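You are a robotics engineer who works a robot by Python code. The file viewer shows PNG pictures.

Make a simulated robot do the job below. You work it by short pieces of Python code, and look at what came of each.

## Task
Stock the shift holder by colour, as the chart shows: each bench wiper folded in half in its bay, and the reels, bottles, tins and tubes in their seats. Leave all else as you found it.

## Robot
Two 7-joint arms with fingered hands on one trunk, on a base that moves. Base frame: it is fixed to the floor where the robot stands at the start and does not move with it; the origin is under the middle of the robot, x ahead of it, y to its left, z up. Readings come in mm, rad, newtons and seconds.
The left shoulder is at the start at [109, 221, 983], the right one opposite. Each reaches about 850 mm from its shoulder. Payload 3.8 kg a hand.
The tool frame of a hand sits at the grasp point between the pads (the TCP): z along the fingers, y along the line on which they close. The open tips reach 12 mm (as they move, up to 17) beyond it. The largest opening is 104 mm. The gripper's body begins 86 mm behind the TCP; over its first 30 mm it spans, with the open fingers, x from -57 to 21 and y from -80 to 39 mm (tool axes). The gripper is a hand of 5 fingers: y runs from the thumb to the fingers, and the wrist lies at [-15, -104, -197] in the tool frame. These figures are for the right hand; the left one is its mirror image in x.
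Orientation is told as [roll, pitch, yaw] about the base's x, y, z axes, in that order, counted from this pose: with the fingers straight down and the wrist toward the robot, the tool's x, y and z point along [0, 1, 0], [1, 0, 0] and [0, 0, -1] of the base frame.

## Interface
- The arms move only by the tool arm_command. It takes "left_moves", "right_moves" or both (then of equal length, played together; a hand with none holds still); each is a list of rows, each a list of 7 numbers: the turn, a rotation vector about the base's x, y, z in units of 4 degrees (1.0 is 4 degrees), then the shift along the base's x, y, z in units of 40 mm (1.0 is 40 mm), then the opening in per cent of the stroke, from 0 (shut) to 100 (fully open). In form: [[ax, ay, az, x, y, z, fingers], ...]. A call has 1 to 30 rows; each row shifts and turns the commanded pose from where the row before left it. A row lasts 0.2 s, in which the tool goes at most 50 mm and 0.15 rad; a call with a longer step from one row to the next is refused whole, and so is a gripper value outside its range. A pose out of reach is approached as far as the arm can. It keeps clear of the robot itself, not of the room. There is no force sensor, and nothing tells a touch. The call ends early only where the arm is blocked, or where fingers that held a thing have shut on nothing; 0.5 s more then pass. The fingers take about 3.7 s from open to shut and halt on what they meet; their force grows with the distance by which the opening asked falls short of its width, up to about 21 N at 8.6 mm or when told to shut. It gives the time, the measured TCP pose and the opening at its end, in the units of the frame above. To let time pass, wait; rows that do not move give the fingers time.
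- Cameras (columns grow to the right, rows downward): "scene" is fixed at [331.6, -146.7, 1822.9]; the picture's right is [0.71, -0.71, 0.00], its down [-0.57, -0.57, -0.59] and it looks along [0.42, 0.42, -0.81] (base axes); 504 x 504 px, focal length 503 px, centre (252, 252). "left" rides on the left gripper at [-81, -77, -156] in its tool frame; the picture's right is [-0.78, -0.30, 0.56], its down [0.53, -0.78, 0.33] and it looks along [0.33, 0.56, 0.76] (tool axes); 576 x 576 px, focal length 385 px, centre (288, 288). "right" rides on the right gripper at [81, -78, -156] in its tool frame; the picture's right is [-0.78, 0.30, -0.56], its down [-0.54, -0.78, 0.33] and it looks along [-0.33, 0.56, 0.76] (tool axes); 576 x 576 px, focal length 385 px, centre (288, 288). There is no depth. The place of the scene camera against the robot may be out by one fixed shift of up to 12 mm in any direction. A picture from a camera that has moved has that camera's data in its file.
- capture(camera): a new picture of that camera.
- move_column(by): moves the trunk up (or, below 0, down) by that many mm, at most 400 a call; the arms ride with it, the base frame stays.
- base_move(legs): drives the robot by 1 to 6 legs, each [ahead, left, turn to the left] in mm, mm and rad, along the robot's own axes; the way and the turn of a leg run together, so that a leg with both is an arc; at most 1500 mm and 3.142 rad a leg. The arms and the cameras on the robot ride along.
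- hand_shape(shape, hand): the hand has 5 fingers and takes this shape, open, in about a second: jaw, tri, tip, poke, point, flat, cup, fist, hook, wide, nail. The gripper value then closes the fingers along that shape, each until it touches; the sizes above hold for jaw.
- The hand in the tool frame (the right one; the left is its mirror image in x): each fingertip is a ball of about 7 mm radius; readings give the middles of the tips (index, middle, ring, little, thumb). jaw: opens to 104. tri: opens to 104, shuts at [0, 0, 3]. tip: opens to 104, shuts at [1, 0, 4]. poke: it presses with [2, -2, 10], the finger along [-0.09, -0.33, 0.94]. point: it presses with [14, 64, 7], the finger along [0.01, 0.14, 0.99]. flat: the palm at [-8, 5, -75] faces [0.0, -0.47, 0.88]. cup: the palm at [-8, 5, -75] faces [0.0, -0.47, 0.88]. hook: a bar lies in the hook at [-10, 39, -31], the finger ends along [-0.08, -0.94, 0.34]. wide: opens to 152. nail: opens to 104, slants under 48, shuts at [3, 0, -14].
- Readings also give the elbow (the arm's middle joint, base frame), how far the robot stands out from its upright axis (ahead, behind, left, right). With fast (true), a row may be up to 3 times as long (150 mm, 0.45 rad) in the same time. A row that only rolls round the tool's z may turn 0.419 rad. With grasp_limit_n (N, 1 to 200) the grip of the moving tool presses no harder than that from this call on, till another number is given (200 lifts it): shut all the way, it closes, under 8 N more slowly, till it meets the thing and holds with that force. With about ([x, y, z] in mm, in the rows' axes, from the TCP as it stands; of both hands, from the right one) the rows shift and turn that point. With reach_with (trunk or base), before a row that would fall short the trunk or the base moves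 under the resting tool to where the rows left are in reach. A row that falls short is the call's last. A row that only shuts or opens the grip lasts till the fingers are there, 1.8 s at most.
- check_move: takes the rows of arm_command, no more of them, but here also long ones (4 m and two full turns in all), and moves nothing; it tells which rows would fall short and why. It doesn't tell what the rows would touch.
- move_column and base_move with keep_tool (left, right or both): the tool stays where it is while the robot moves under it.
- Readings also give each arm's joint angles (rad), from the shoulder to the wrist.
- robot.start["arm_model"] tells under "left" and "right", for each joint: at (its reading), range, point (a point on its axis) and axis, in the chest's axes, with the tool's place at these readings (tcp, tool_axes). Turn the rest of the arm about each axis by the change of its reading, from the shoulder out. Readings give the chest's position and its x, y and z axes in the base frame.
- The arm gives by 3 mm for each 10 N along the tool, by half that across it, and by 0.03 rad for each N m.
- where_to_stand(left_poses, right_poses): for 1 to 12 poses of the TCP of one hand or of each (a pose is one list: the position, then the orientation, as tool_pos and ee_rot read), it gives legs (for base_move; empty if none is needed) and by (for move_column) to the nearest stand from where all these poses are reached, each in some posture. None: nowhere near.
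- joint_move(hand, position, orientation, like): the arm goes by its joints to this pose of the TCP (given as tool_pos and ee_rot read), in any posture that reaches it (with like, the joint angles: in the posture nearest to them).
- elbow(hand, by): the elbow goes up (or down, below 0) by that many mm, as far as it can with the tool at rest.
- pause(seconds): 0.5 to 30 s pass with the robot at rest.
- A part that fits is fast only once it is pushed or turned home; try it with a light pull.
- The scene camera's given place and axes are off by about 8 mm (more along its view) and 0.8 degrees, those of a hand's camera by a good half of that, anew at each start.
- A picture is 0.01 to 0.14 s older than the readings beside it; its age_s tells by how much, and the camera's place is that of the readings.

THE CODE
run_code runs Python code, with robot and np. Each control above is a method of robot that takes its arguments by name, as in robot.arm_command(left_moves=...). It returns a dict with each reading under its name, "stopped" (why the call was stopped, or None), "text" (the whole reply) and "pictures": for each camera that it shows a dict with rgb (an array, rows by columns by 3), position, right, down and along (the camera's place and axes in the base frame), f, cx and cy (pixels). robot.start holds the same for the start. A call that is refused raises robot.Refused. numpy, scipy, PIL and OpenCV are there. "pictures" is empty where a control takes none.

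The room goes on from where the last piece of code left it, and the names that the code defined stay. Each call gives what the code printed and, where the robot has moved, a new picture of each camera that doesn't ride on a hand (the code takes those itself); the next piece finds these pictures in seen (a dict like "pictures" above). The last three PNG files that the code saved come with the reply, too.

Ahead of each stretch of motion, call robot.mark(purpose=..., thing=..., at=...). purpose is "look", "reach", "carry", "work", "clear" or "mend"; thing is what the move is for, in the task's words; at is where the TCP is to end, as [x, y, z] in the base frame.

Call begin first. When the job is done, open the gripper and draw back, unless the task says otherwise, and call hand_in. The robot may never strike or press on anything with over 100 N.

Request:
begin()

```text
The code runs in /workdir/runs/start0.
time: 0.0
left_tool_pos: [510.7, 303.2, 998.9]
left_ee_rot: [0.002, -0.002, -0.005]
left_width: 103.7
left_shape: jaw
left_fingertips: [[-6.3, 57.7, 3.5], [10.7, 58.2, 3.3], [27.4, 60.6, -0.6], [43.1, 57.2, -18.7], [0.1, -59.5, 2.7]]
left_joint angles: [1.878, 1.29, -0.829, 2.032, 1.44, -1.707, 0.658]
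left_elbow: [210.9, 496.0, 998.1]
right_tool_pos: [484.5, -99.1, 1041.6]
right_ee_rot: [0.0, 0.007, 0.005]
right_width: 103.7
right_shape: jaw
right_fingertips: [[6.1, 58.2, 3.5], [-10.7, 59.0, 3.6], [-28.1, 59.0, -0.2], [-43.3, 57.3, -19.1], [-0.2, -58.6, 2.0]]
right_joint angles: [2.515, 0.784, -1.388, 1.988, -1.545, 1.717, -1.943]
right_elbow: [295.1, -406.9, 1114.1]
trunk travel left (down, up): [-86.0, 370.0]
robot x, y, heading: [0.7, -3.8, 0.001]
stands out: [590.0, 320.0, 570.0, 470.0]
chest position: [71.7, 0.1, 997.1]
chest axes: [[0.9371, 0.0, -0.3491], [0.0, 1.0, -0.0001], [0.3491, 0.0001, 0.9371]]
at 0 s; pictures: scene
```

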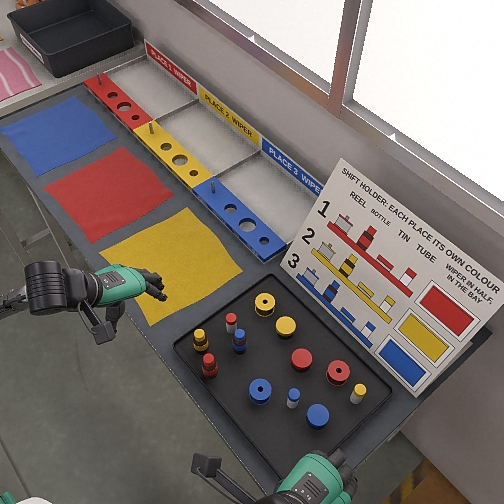

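```python
import numpy as np, cv2, os
from PIL import Image
print(os.getcwd())
print(robot.start.keys())
print(robot.start['text'])
p=robot.start['pictures']['scene']
print({k:v for k,v in p.items() if k!='rgb'})
def save(p,name,scale=2,crop=None):
    im=p['rgb'] if isinstance(p,dict) else p
    if crop is not None:
        x0,y0,x1,y1=crop; im=im[y0:y1,x0:x1]
    im=cv2.resize(np.ascontiguousarray(im),None,fx=scale,fy=scale,interpolation=cv2.INTER_CUBIC)
    Image.fromarray(im).save(name)
save(p,'scene0.png',3)
l=robot.capture(camera='left'); r=robot.capture(camera='right')
print(l['text'])
save(l['pictures']['left'],'l0.png',1.5); save(r['pictures']['right'],'r0.png',1.5)
print(robot.start['arm_model'])
```

```text
/workdir/runs/start0
dict_keys(['stopped', 'text', 'time', 'left_tool_pos', 'left_ee_rot', 'left_width', 'left_shape', 'left_fingertips', 'left_joint angles', 'left_elbow', 'right_tool_pos', 'right_ee_rot', 'right_width', 'right_shape', 'right_fingertips', 'right_joint angles', 'right_elbow', 'trunk travel left (down, up)', 'robot x, y, heading', 'stands out', 'chest position', 'chest axes', 'pictures', 'arm_model'])
time: 0.0
left_tool_pos: [510.7, 303.2, 998.9]
left_ee_rot: [0.002, -0.002, -0.005]
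left_width: 103.7
left_shape: jaw
left_fingertips: [[-6.3, 57.7, 3.5], [10.7, 58.2, 3.3], [27.4, 60.6, -0.6], [43.1, 57.2, -18.7], [0.1, -59.5, 2.7]]
left_joint angles: [1.878, 1.29, -0.829, 2.032, 1.44, -1.707, 0.658]
left_elbow: [210.9, 496.0, 998.1]
right_tool_pos: [484.5, -99.1, 1041.6]
right_ee_rot: [0.0, 0.007, 0.005]
right_width: 103.7
right_shape: jaw
right_fingertips: [[6.1, 58.2, 3.5], [-10.7, 59.0, 3.6], [-28.1, 59.0, -0.2], [-43.3, 57.3, -19.1], [-0.2, -58.6, 2.0]]
right_joint angles: [2.515, 0.784, -1.388, 1.988, -1.545, 1.717, -1.943]
right_elbow: [295.1, -406.9, 1114.1]
trunk travel left (down, up): [-86.0, 370.0]
robot x, y, heading: [0.7, -3.8, 0.001]
stands out: [590.0, 320.0, 570.0, 470.0]
chest position: [71.7, 0.1, 997.1]
chest axes: [[0.9371, 0.0, -0.3491], [0.0, 1.0, -0.0001], [0.3491, 0.0001, 0.9371]]
{'position': array([ 331.6, -146.7, 1822.9]), 'right': array([ 0.7071, -0.7071,  0.    ]), 'down': array([-0.5712, -0.5712, -0.5894]), 'along': array([ 0.4168,  0.4168, -0.8078]), 'f': 503.1, 'cx': 252.0, 'cy': 252.0, 'age_s': 0.063}
taken
{'left': {'at': [1.8778, 1.28997, -0.82851, 2.03121, 1.44025, -1.70676, 0.65886], 'range': [[-1.15192, 2.96706], [-0.40143, 2.56563], [-2.56563, 2.56563], [0.03491, 2.51327], [-2.86234, 2.86234], [-2.00713, 2.00713], [-3.00197, 3.00197]], 'point': [[39.6, 152.0, 0.2], [39.6, 221.0, 0.2], [62.7, 305.2, 7.5], [130.6, 495.6, 50.1], [175.7, 454.4, 140.4], [243.5, 318.3, 303.6], [289.9, 318.2, 274.1]], 'axis': [[0.0, -1.0, -0.0001], [-0.3026, -0.0001, 0.9531], [-0.2641, -0.9608, -0.0839], [0.842, -0.1873, -0.5059], [-0.304, 0.6099, -0.7318], [-0.3322, -0.7878, -0.5186], [-0.8434, 0.002, 0.5372]], 'slides': [False, False, False, False, False, False, False], 'tcp': [410.4, 303.0, 155.4], 'tool_axes': [[0.0042, 1.0, 0.0028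], [0.9366, -0.0049, 0.3503], [0.3503, 0.0012, -0.9366]]}, 'right': {'at': [2.5145, 0.78365, -1.38666, 1.98828, -1.54392, 1.71723, -1.9429], 'range': [[-1.15192, 2.96706], [-0.40143, 2.56563], [-2.56563, 2.56563], [0.03491, 2.51327], [-2.86234, 2.86234], [-2.00713, 2.00713], [-3.00197, 3.00197]], 'point': [[39.6, -152.1, 0.2], [39.6, -221.2, 0.1], [76.0, -283.0, 50.4], [168.6, -406.7, 187.5], [190.1, -320.6, 250.8], [205.2, -114.7, 335.4], [251.4, -114.6, 305.5]], 'axis': [[0.0, -1.0, -0.0001], [0.8099, 0.0, -0.5865], [0.4155, -0.7058, 0.5737], [-0.872, -0.1297, 0.472], [0.068, 0.9228, 0.3792], [-0.508, 0.3592, -0.7829], [0.8396, 0.0033, -0.5432]], 'slides': [False, False, False, False, False, False, False], 'tcp': [371.0, -99.2, 186.0], 'tool_axes': [[-0.0053, 1.0, -0.0021], [0.9391, 0.0057, 0.3436], [0.3436, -0.0001, -0.9391]]}}
at 0 s; pictures: scene0.png, l0.png, r0.png
```

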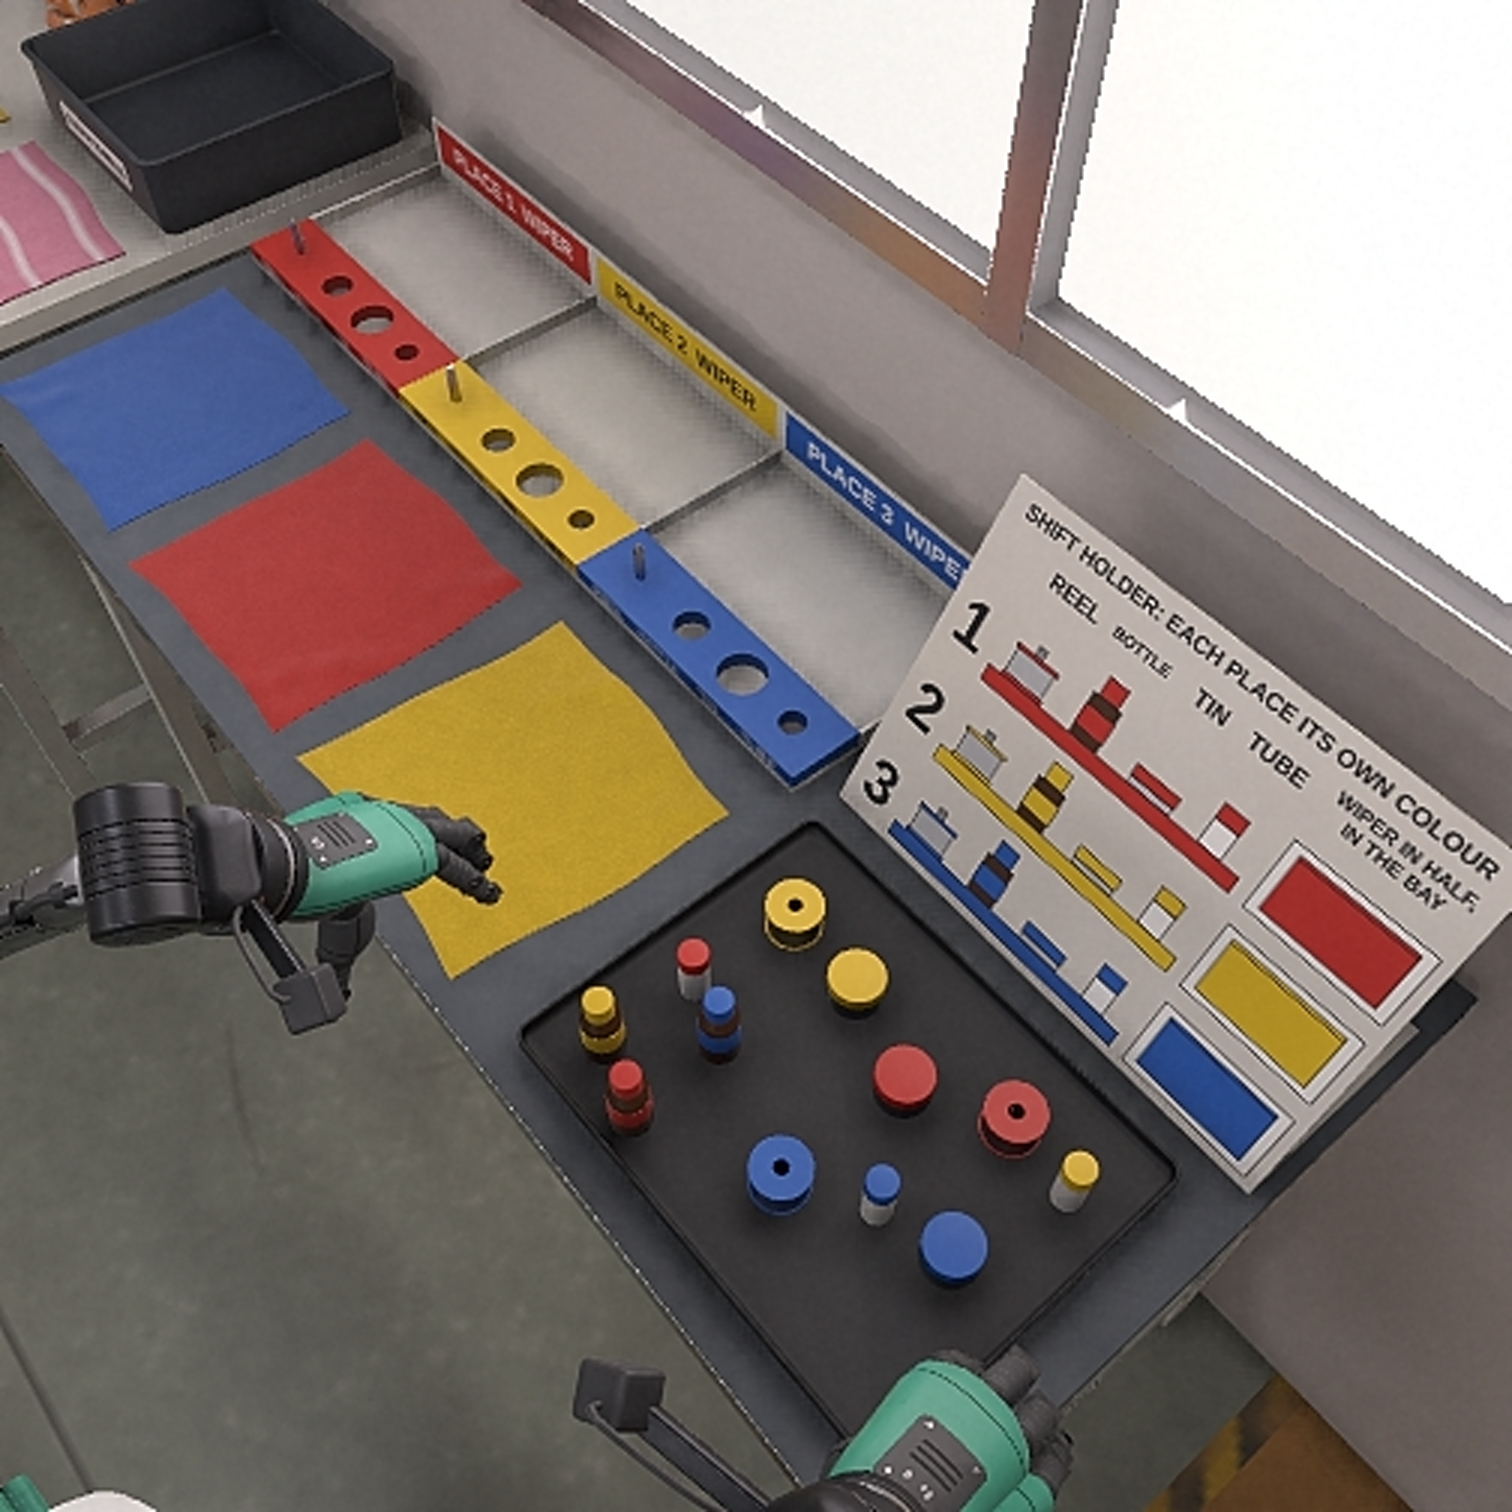

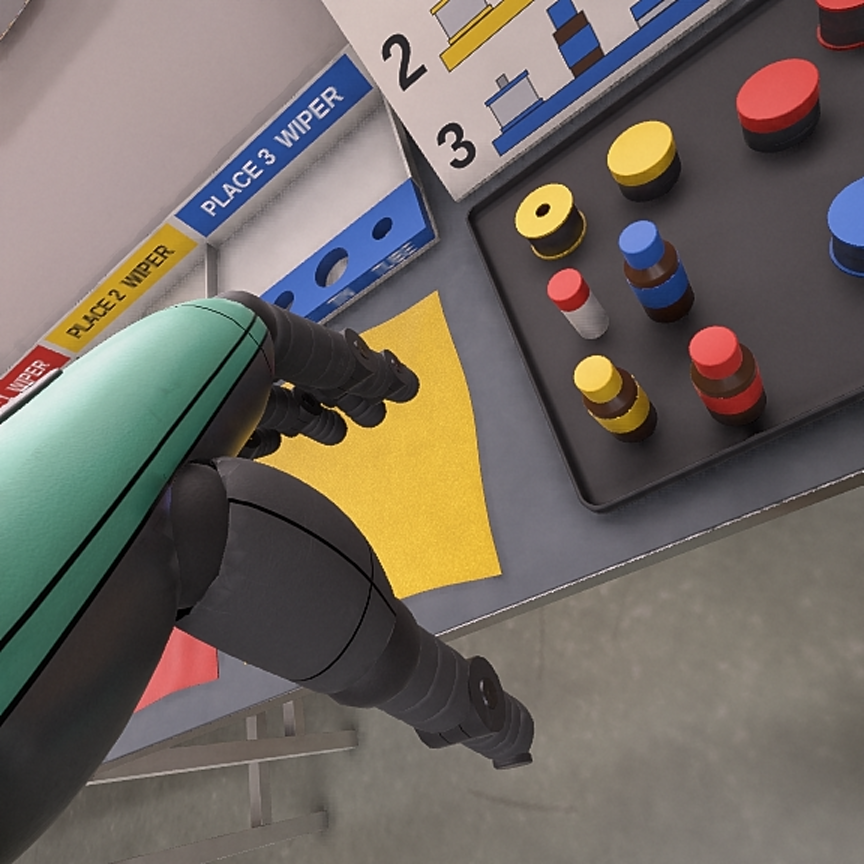

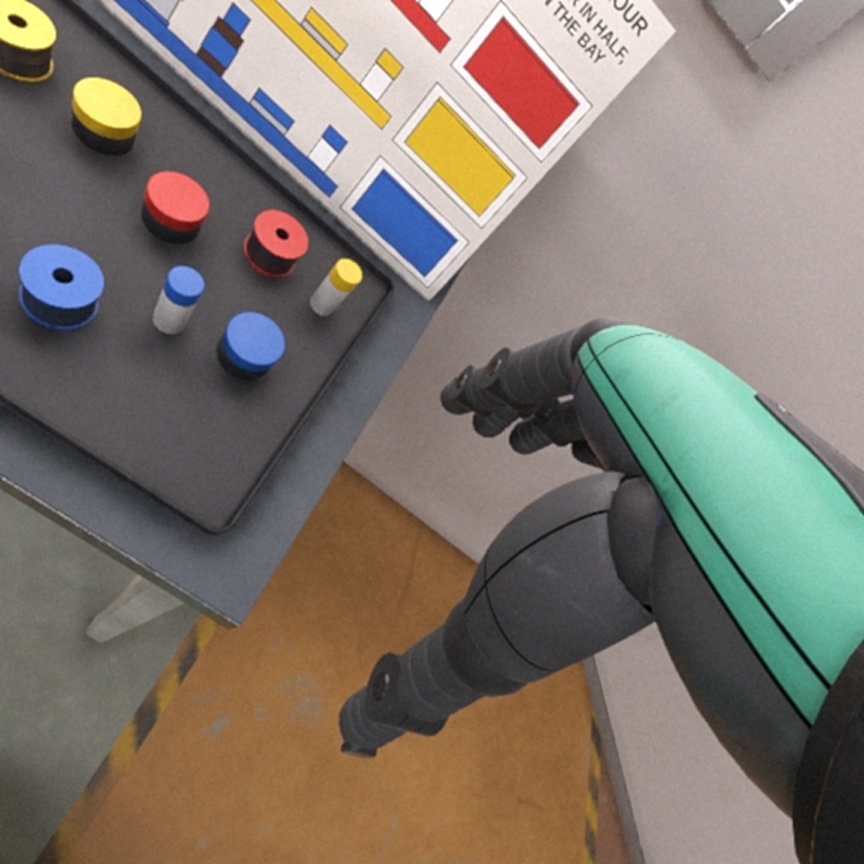

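```python
S0=p; L0=l['pictures']['left']; R0=r['pictures']['right']
for c in (L0,R0): print({k:v for k,v in c.items() if k!='rgb'})
def ray(c,u,v):
    d=np.array(c['along'])+np.array(c['right'])*(u-c['cx'])/c['f']+np.array(c['down'])*(v-c['cy'])/c['f']
    return np.array(c['position'],float),d/np.linalg.norm(d)
def onz(c,u,v,z):
    o,d=ray(c,u,v); return o+d*(z-o[2])/d[2]
def proj(c,P):
    q=np.array(P,float)-np.array(c['position']); z=q@np.array(c['along'])
    return np.array([c['cx']+c['f']*(q@np.array(c['right']))/z, c['cy']+c['f']*(q@np.array(c['down']))/z]).T
def tri(obs):
    A=np.zeros((3,3));b=np.zeros(3)
    for c,u,v in obs:
        o,d=ray(c,u,v);M=np.eye(3)-np.outer(d,d);A+=M;b+=M@o
    P=np.linalg.solve(A,b)
    return P,[np.round(proj(c,P)-[u,v],1) for c,u,v in obs]
def grid(c,name,crop,scale,step=10):
    x0,y0,x1,y1=crop
    im=c['rgb'][y0:y1,x0:x1]
    im=cv2.resize(np.ascontiguousarray(im),None,fx=scale,fy=scale,interpolation=cv2.INTER_CUBIC)
    for x in range((x0//step+1)*step,x1,step):
        X=int((x-x0+0.5)*scale); cv2.line(im,(X,0),(X,8),(0,255,0),1)
        if x%(2*step)==0: cv2.putText(im,str(x),(X-12,20),cv2.FONT_HERSHEY_SIMPLEX,0.4,(0,255,0),1)
    for y in range((y0//step+1)*step,y1,step):
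        Y=int((y-y0+0.5)*scale); cv2.line(im,(0,Y),(8,Y),(0,255,0),1)
        if y%(2*step)==0: cv2.putText(im,str(y),(10,Y+4),cv2.FONT_HERSHEY_SIMPLEX,0.4,(0,255,0),1)
    Image.fromarray(im).save(name)
pts={
'yreel':[(S0,795/3,905/3),(L0,543/1.5,210/1.5),(R0,19/1.5,20/1.5)],
'ytin':[(S0,858/3,976/3),(L0,641/1.5,149/1.5),(R0,107/1.5,104/1.5)],
'rtin':[(S0,905/3,1073/3),(L0,779/1.5,91/1.5),(R0,177/1.5,197/1.5)],
'rreel':[(S0,1016/3,1111/3),(R0,282/1.5,234/1.5)],
'breel':[(S0,781/3,1167/3),(R0,63/1.5,275/1.5)],
'btube':[(S0,883/3,1180/3),(R0,185/1.5,281/1.5)],
'ytube':[(S0,1081/3,1166/3),(R0,347/1.5,272/1.5)],
'btin':[(S0,954/3,1244/3),(R0,253/1.5,339/1.5)],
'rtube':[(S0,693/3,952/3),(L0,564/1.5,283/1.5)],
'bbot':[(S0,719/3,999/3),(L0,638/1.5,237/1.5)],
'ybot':[(S0,597/3,999/3),(L0,593/1.5,372/1.5)],
'rbot':[(S0,625/3,1075/3),(L0,713/1.5,345/1.5)],
'yc_nr':[(S0,452/3,979/3),(L0,501/1.5,575/1.5)],
'yc_fr':[(S0,729/3,814/3),(L0,438/1.5,291/1.5)],
'btubehole':[(S0,792/3,721/3),(L0,382/1.5,228/1.5)],
'btinhole':[(S0,742/3,674/3),(L0,332/1.5,267/1.5)],
'chartBL':[(S0,840/3,796/3),(L0,457/1.5,201/1.5)],
'chartBR':[(S0,1250/3,1192/3),(R0,429/1.5,299/1.5)],
'rc_nr':[(S0,276/3,733/3),(L0,218/1.5,678/1.5)],
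}
for k,o in pts.items():
    P,e=tri(o); print(k,np.round(P,1),e)
grid(S0,'a.png',(60,40,300,280),6)
grid(S0,'b.png',(160,260,410,490),6)
grid(L0,'c.png',(140,20,576,400),3)
```

```text
{'position': array([ 432.5,  222.3, 1154.1]), 'right': array([-0.3   , -0.7735, -0.5583]), 'down': array([-0.7734,  0.5398, -0.3324]), 'along': array([ 0.5585,  0.332 , -0.7602]), 'f': 384.9, 'cx': 288.0, 'cy': 288.0, 'age_s': 0.015}
{'position': array([ 407.4,  -17.7, 1196.5]), 'right': array([ 0.3033, -0.7749,  0.5547]), 'down': array([-0.7762, -0.5384, -0.3279]), 'along': array([ 0.5527, -0.3311, -0.7647]), 'f': 384.9, 'cx': 288.0, 'cy': 288.0, 'age_s': 0.026}
yreel [749.4 219.3 855. ] [array([3.6, 6.1]), array([-3.2,  7.5]), array([ -3.6, -16.4])]
ytin [736.6 149.3 856.2] [array([2.1, 6.1]), array([-3.2,  7. ]), array([ -0.5, -14. ])]
rtin [703.8  78.5 858.2] [array([1.2, 5.6]), array([-2.9,  5.9]), array([  0.2, -11.7])]
rreel [755.5  15.2 825.3] [array([2.1, 3.1]), array([-4. , -5.4])]
breel [614.8 103.5 821.1] [array([3. , 2.4]), array([-8.7, -5.1])]
btube [645.5  42.7 851. ] [array([2.2, 3. ]), array([-5.6, -5.9])]
ytube [745.6 -42.9 847.4] [array([1.6, 3.3]), array([-2.9, -5.3])]
btin [651.1 -14.  832.5] [array([1.2, 3. ]), array([-3. , -5.1])]
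rtube [650.4 232.  908.3] [array([0.3, 3.4]), array([-8.6, -1.4])]
bbot [634.2 190.7 921.2] [array([-0.1,  2.9]), array([-7.8, -1.9])]
ybot [572.8 240.3 938.8] [array([-0.1,  2.6]), array([-7.7, -2.4])]
rbot [554.7 194.4 930.6] [array([-0.2,  0.9]), array([-2.8, -1.3])]
yc_nr [514.9 315.7 940.3] [array([0.2, 3.2]), array([-9.9, -2.6])]
yc_fr [774.  319.  848.8] [array([1.9, 4.6]), array([-9.7,  0.6])]
btubehole [866.1 338.3 862.2] [array([2.7, 4.9]), array([-10.2,   1.4])]
btinhole [874.5 400.3 859.9] [array([3.5, 4.9]), array([-10.4,   2.5])]
chartBL [847.6 271.1 846.6] [array([1.7, 4.6]), array([-9.2,  0.2])]
chartBR [ 835.8 -130.7  794.8] [array([1.1, 3. ]), array([-1.5, -4. ])]
rc_nr [607.  697.2 774.3] [array([ 6.1, -0.5]), array([-4.3, 11.2])]
at 0 s; pictures: a.png, b.png, c.png
```

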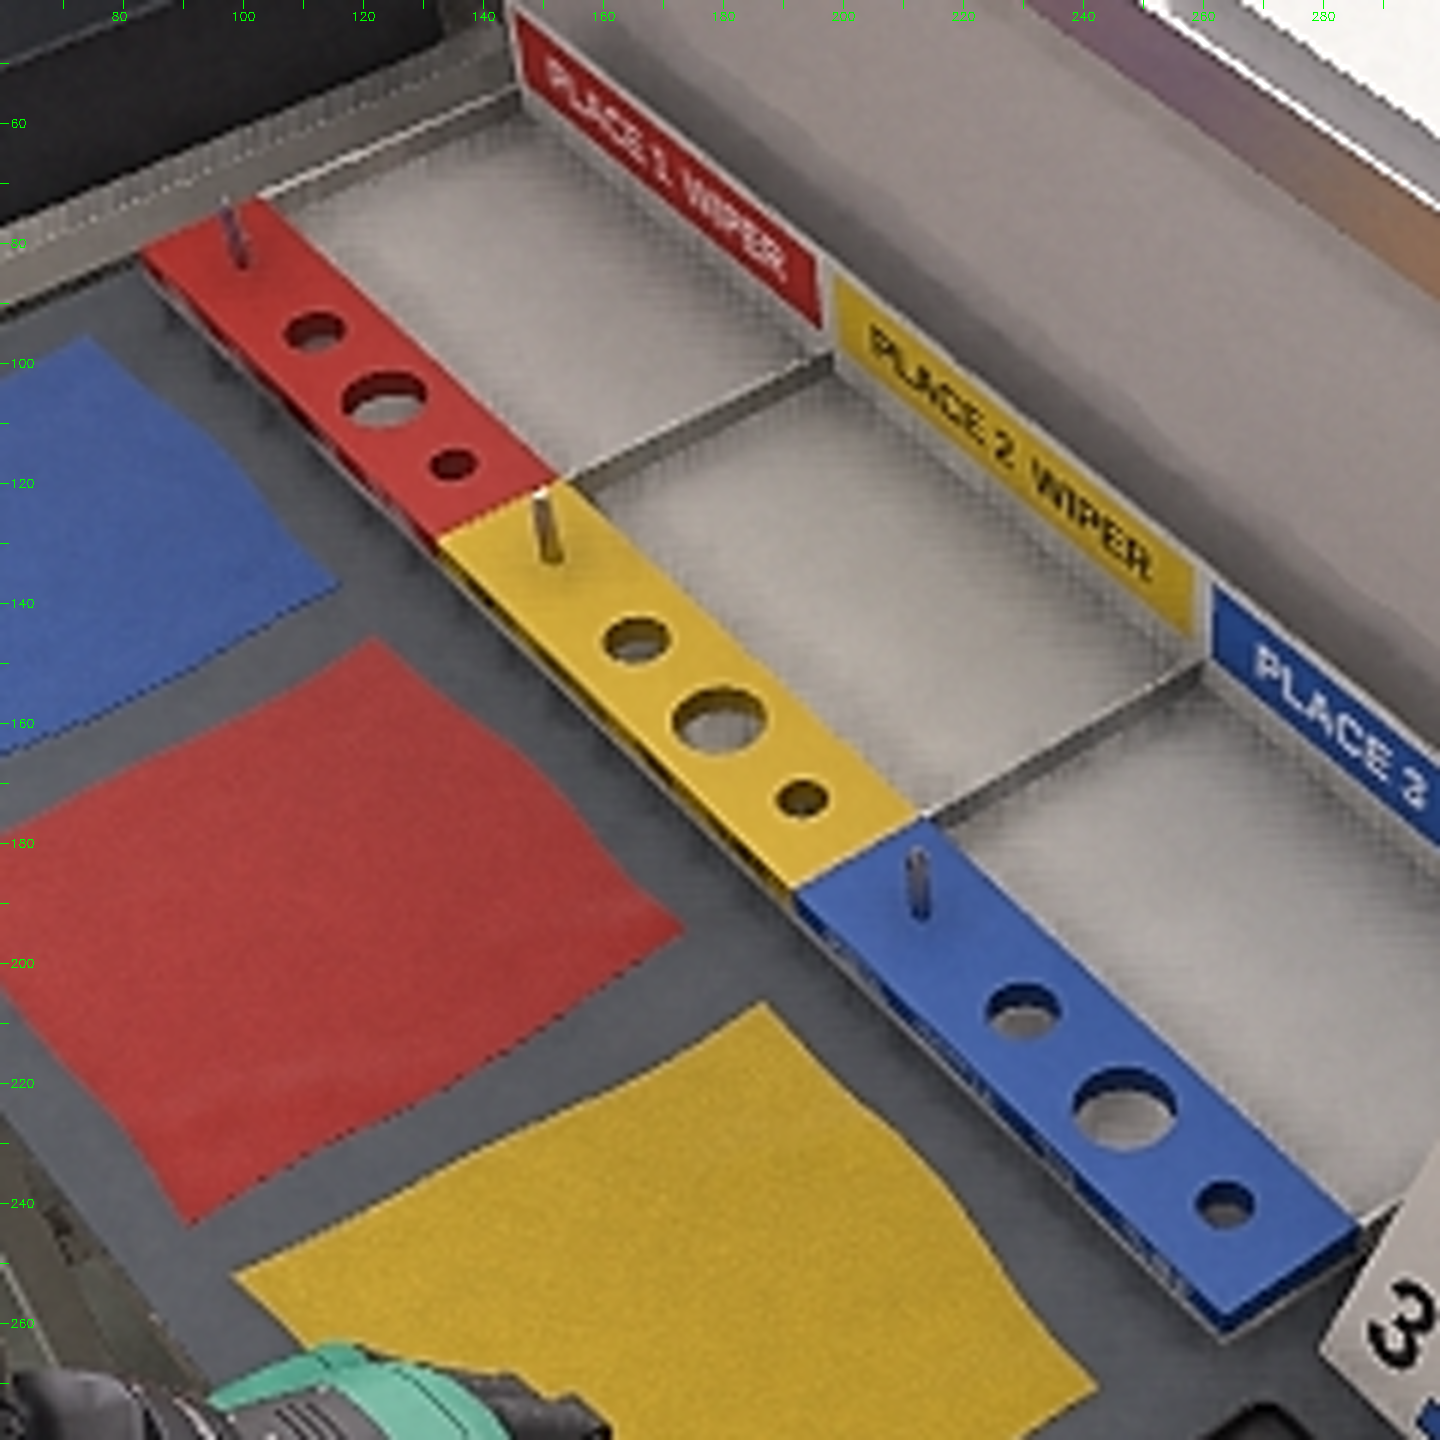

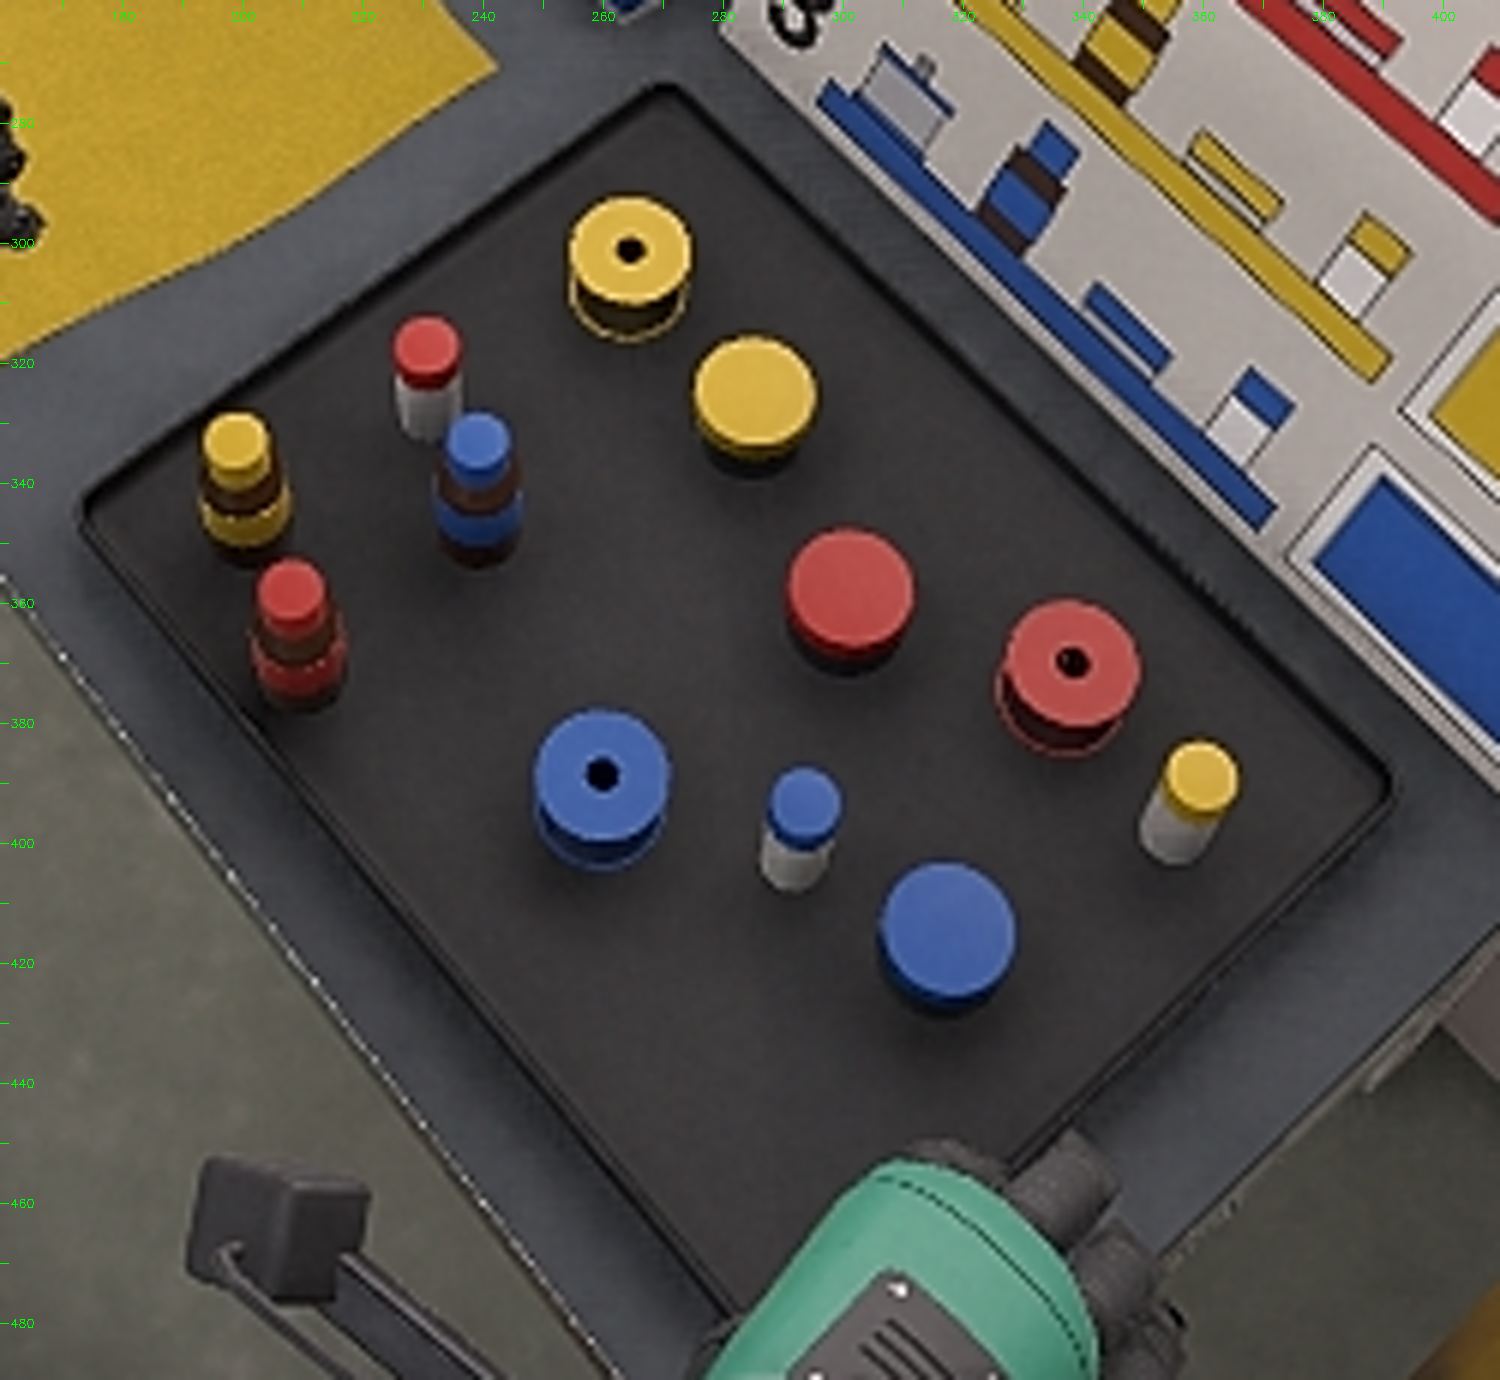

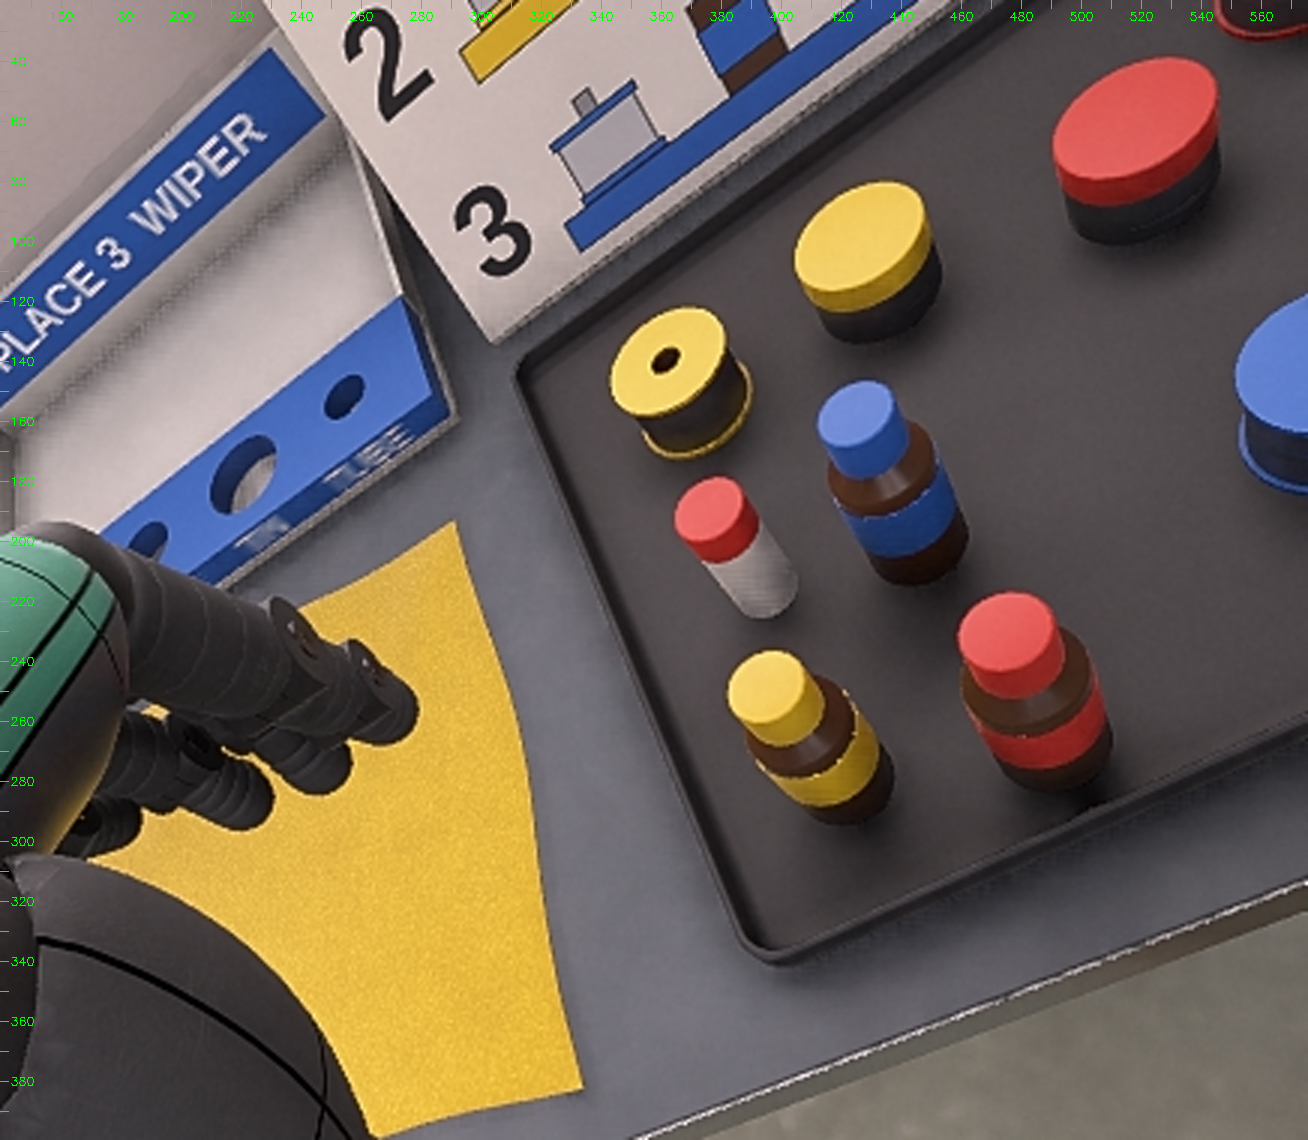

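```python
def grid(c,name,crop,scale,step=10,marks=None):
    x0,y0,x1,y1=crop
    im=c['rgb'][y0:y1,x0:x1]
    im=cv2.resize(np.ascontiguousarray(im),None,fx=scale,fy=scale,interpolation=cv2.INTER_CUBIC)
    for x in range((x0//step+1)*step,x1,step):
        X=int((x-x0)*scale); cv2.line(im,(X,0),(X,8),(0,255,0),1)
        if x%(2*step)==0: cv2.putText(im,str(x),(X-12,20),cv2.FONT_HERSHEY_SIMPLEX,0.4,(0,255,0),1)
    for y in range((y0//step+1)*step,y1,step):
        Y=int((y-y0)*scale); cv2.line(im,(0,Y),(8,Y),(0,255,0),1)
        if y%(2*step)==0: cv2.putText(im,str(y),(10,Y+4),cv2.FONT_HERSHEY_SIMPLEX,0.4,(0,255,0),1)
    if marks is not None:
        for m in np.array(marks).reshape(-1,2):
            if np.all(np.isfinite(m)) and np.all(np.abs(m)<5000):
                cv2.circle(im,(int(((m[0]-x0)*scale-0.5)*16),int(((m[1]-y0)*scale-0.5)*16)),20,(0,255,0),-1,cv2.LINE_AA,4)
    Image.fromarray(im).save(name)
    return im
grid(R0,'a.png',(0,0,320,240),5)
grid(S0,'b.png',(270,150,504,410),6)
grid(L0,'c.png',(150,0,450,220),5)
```

```text
at 0 s; pictures: a.png, b.png, c.png
```

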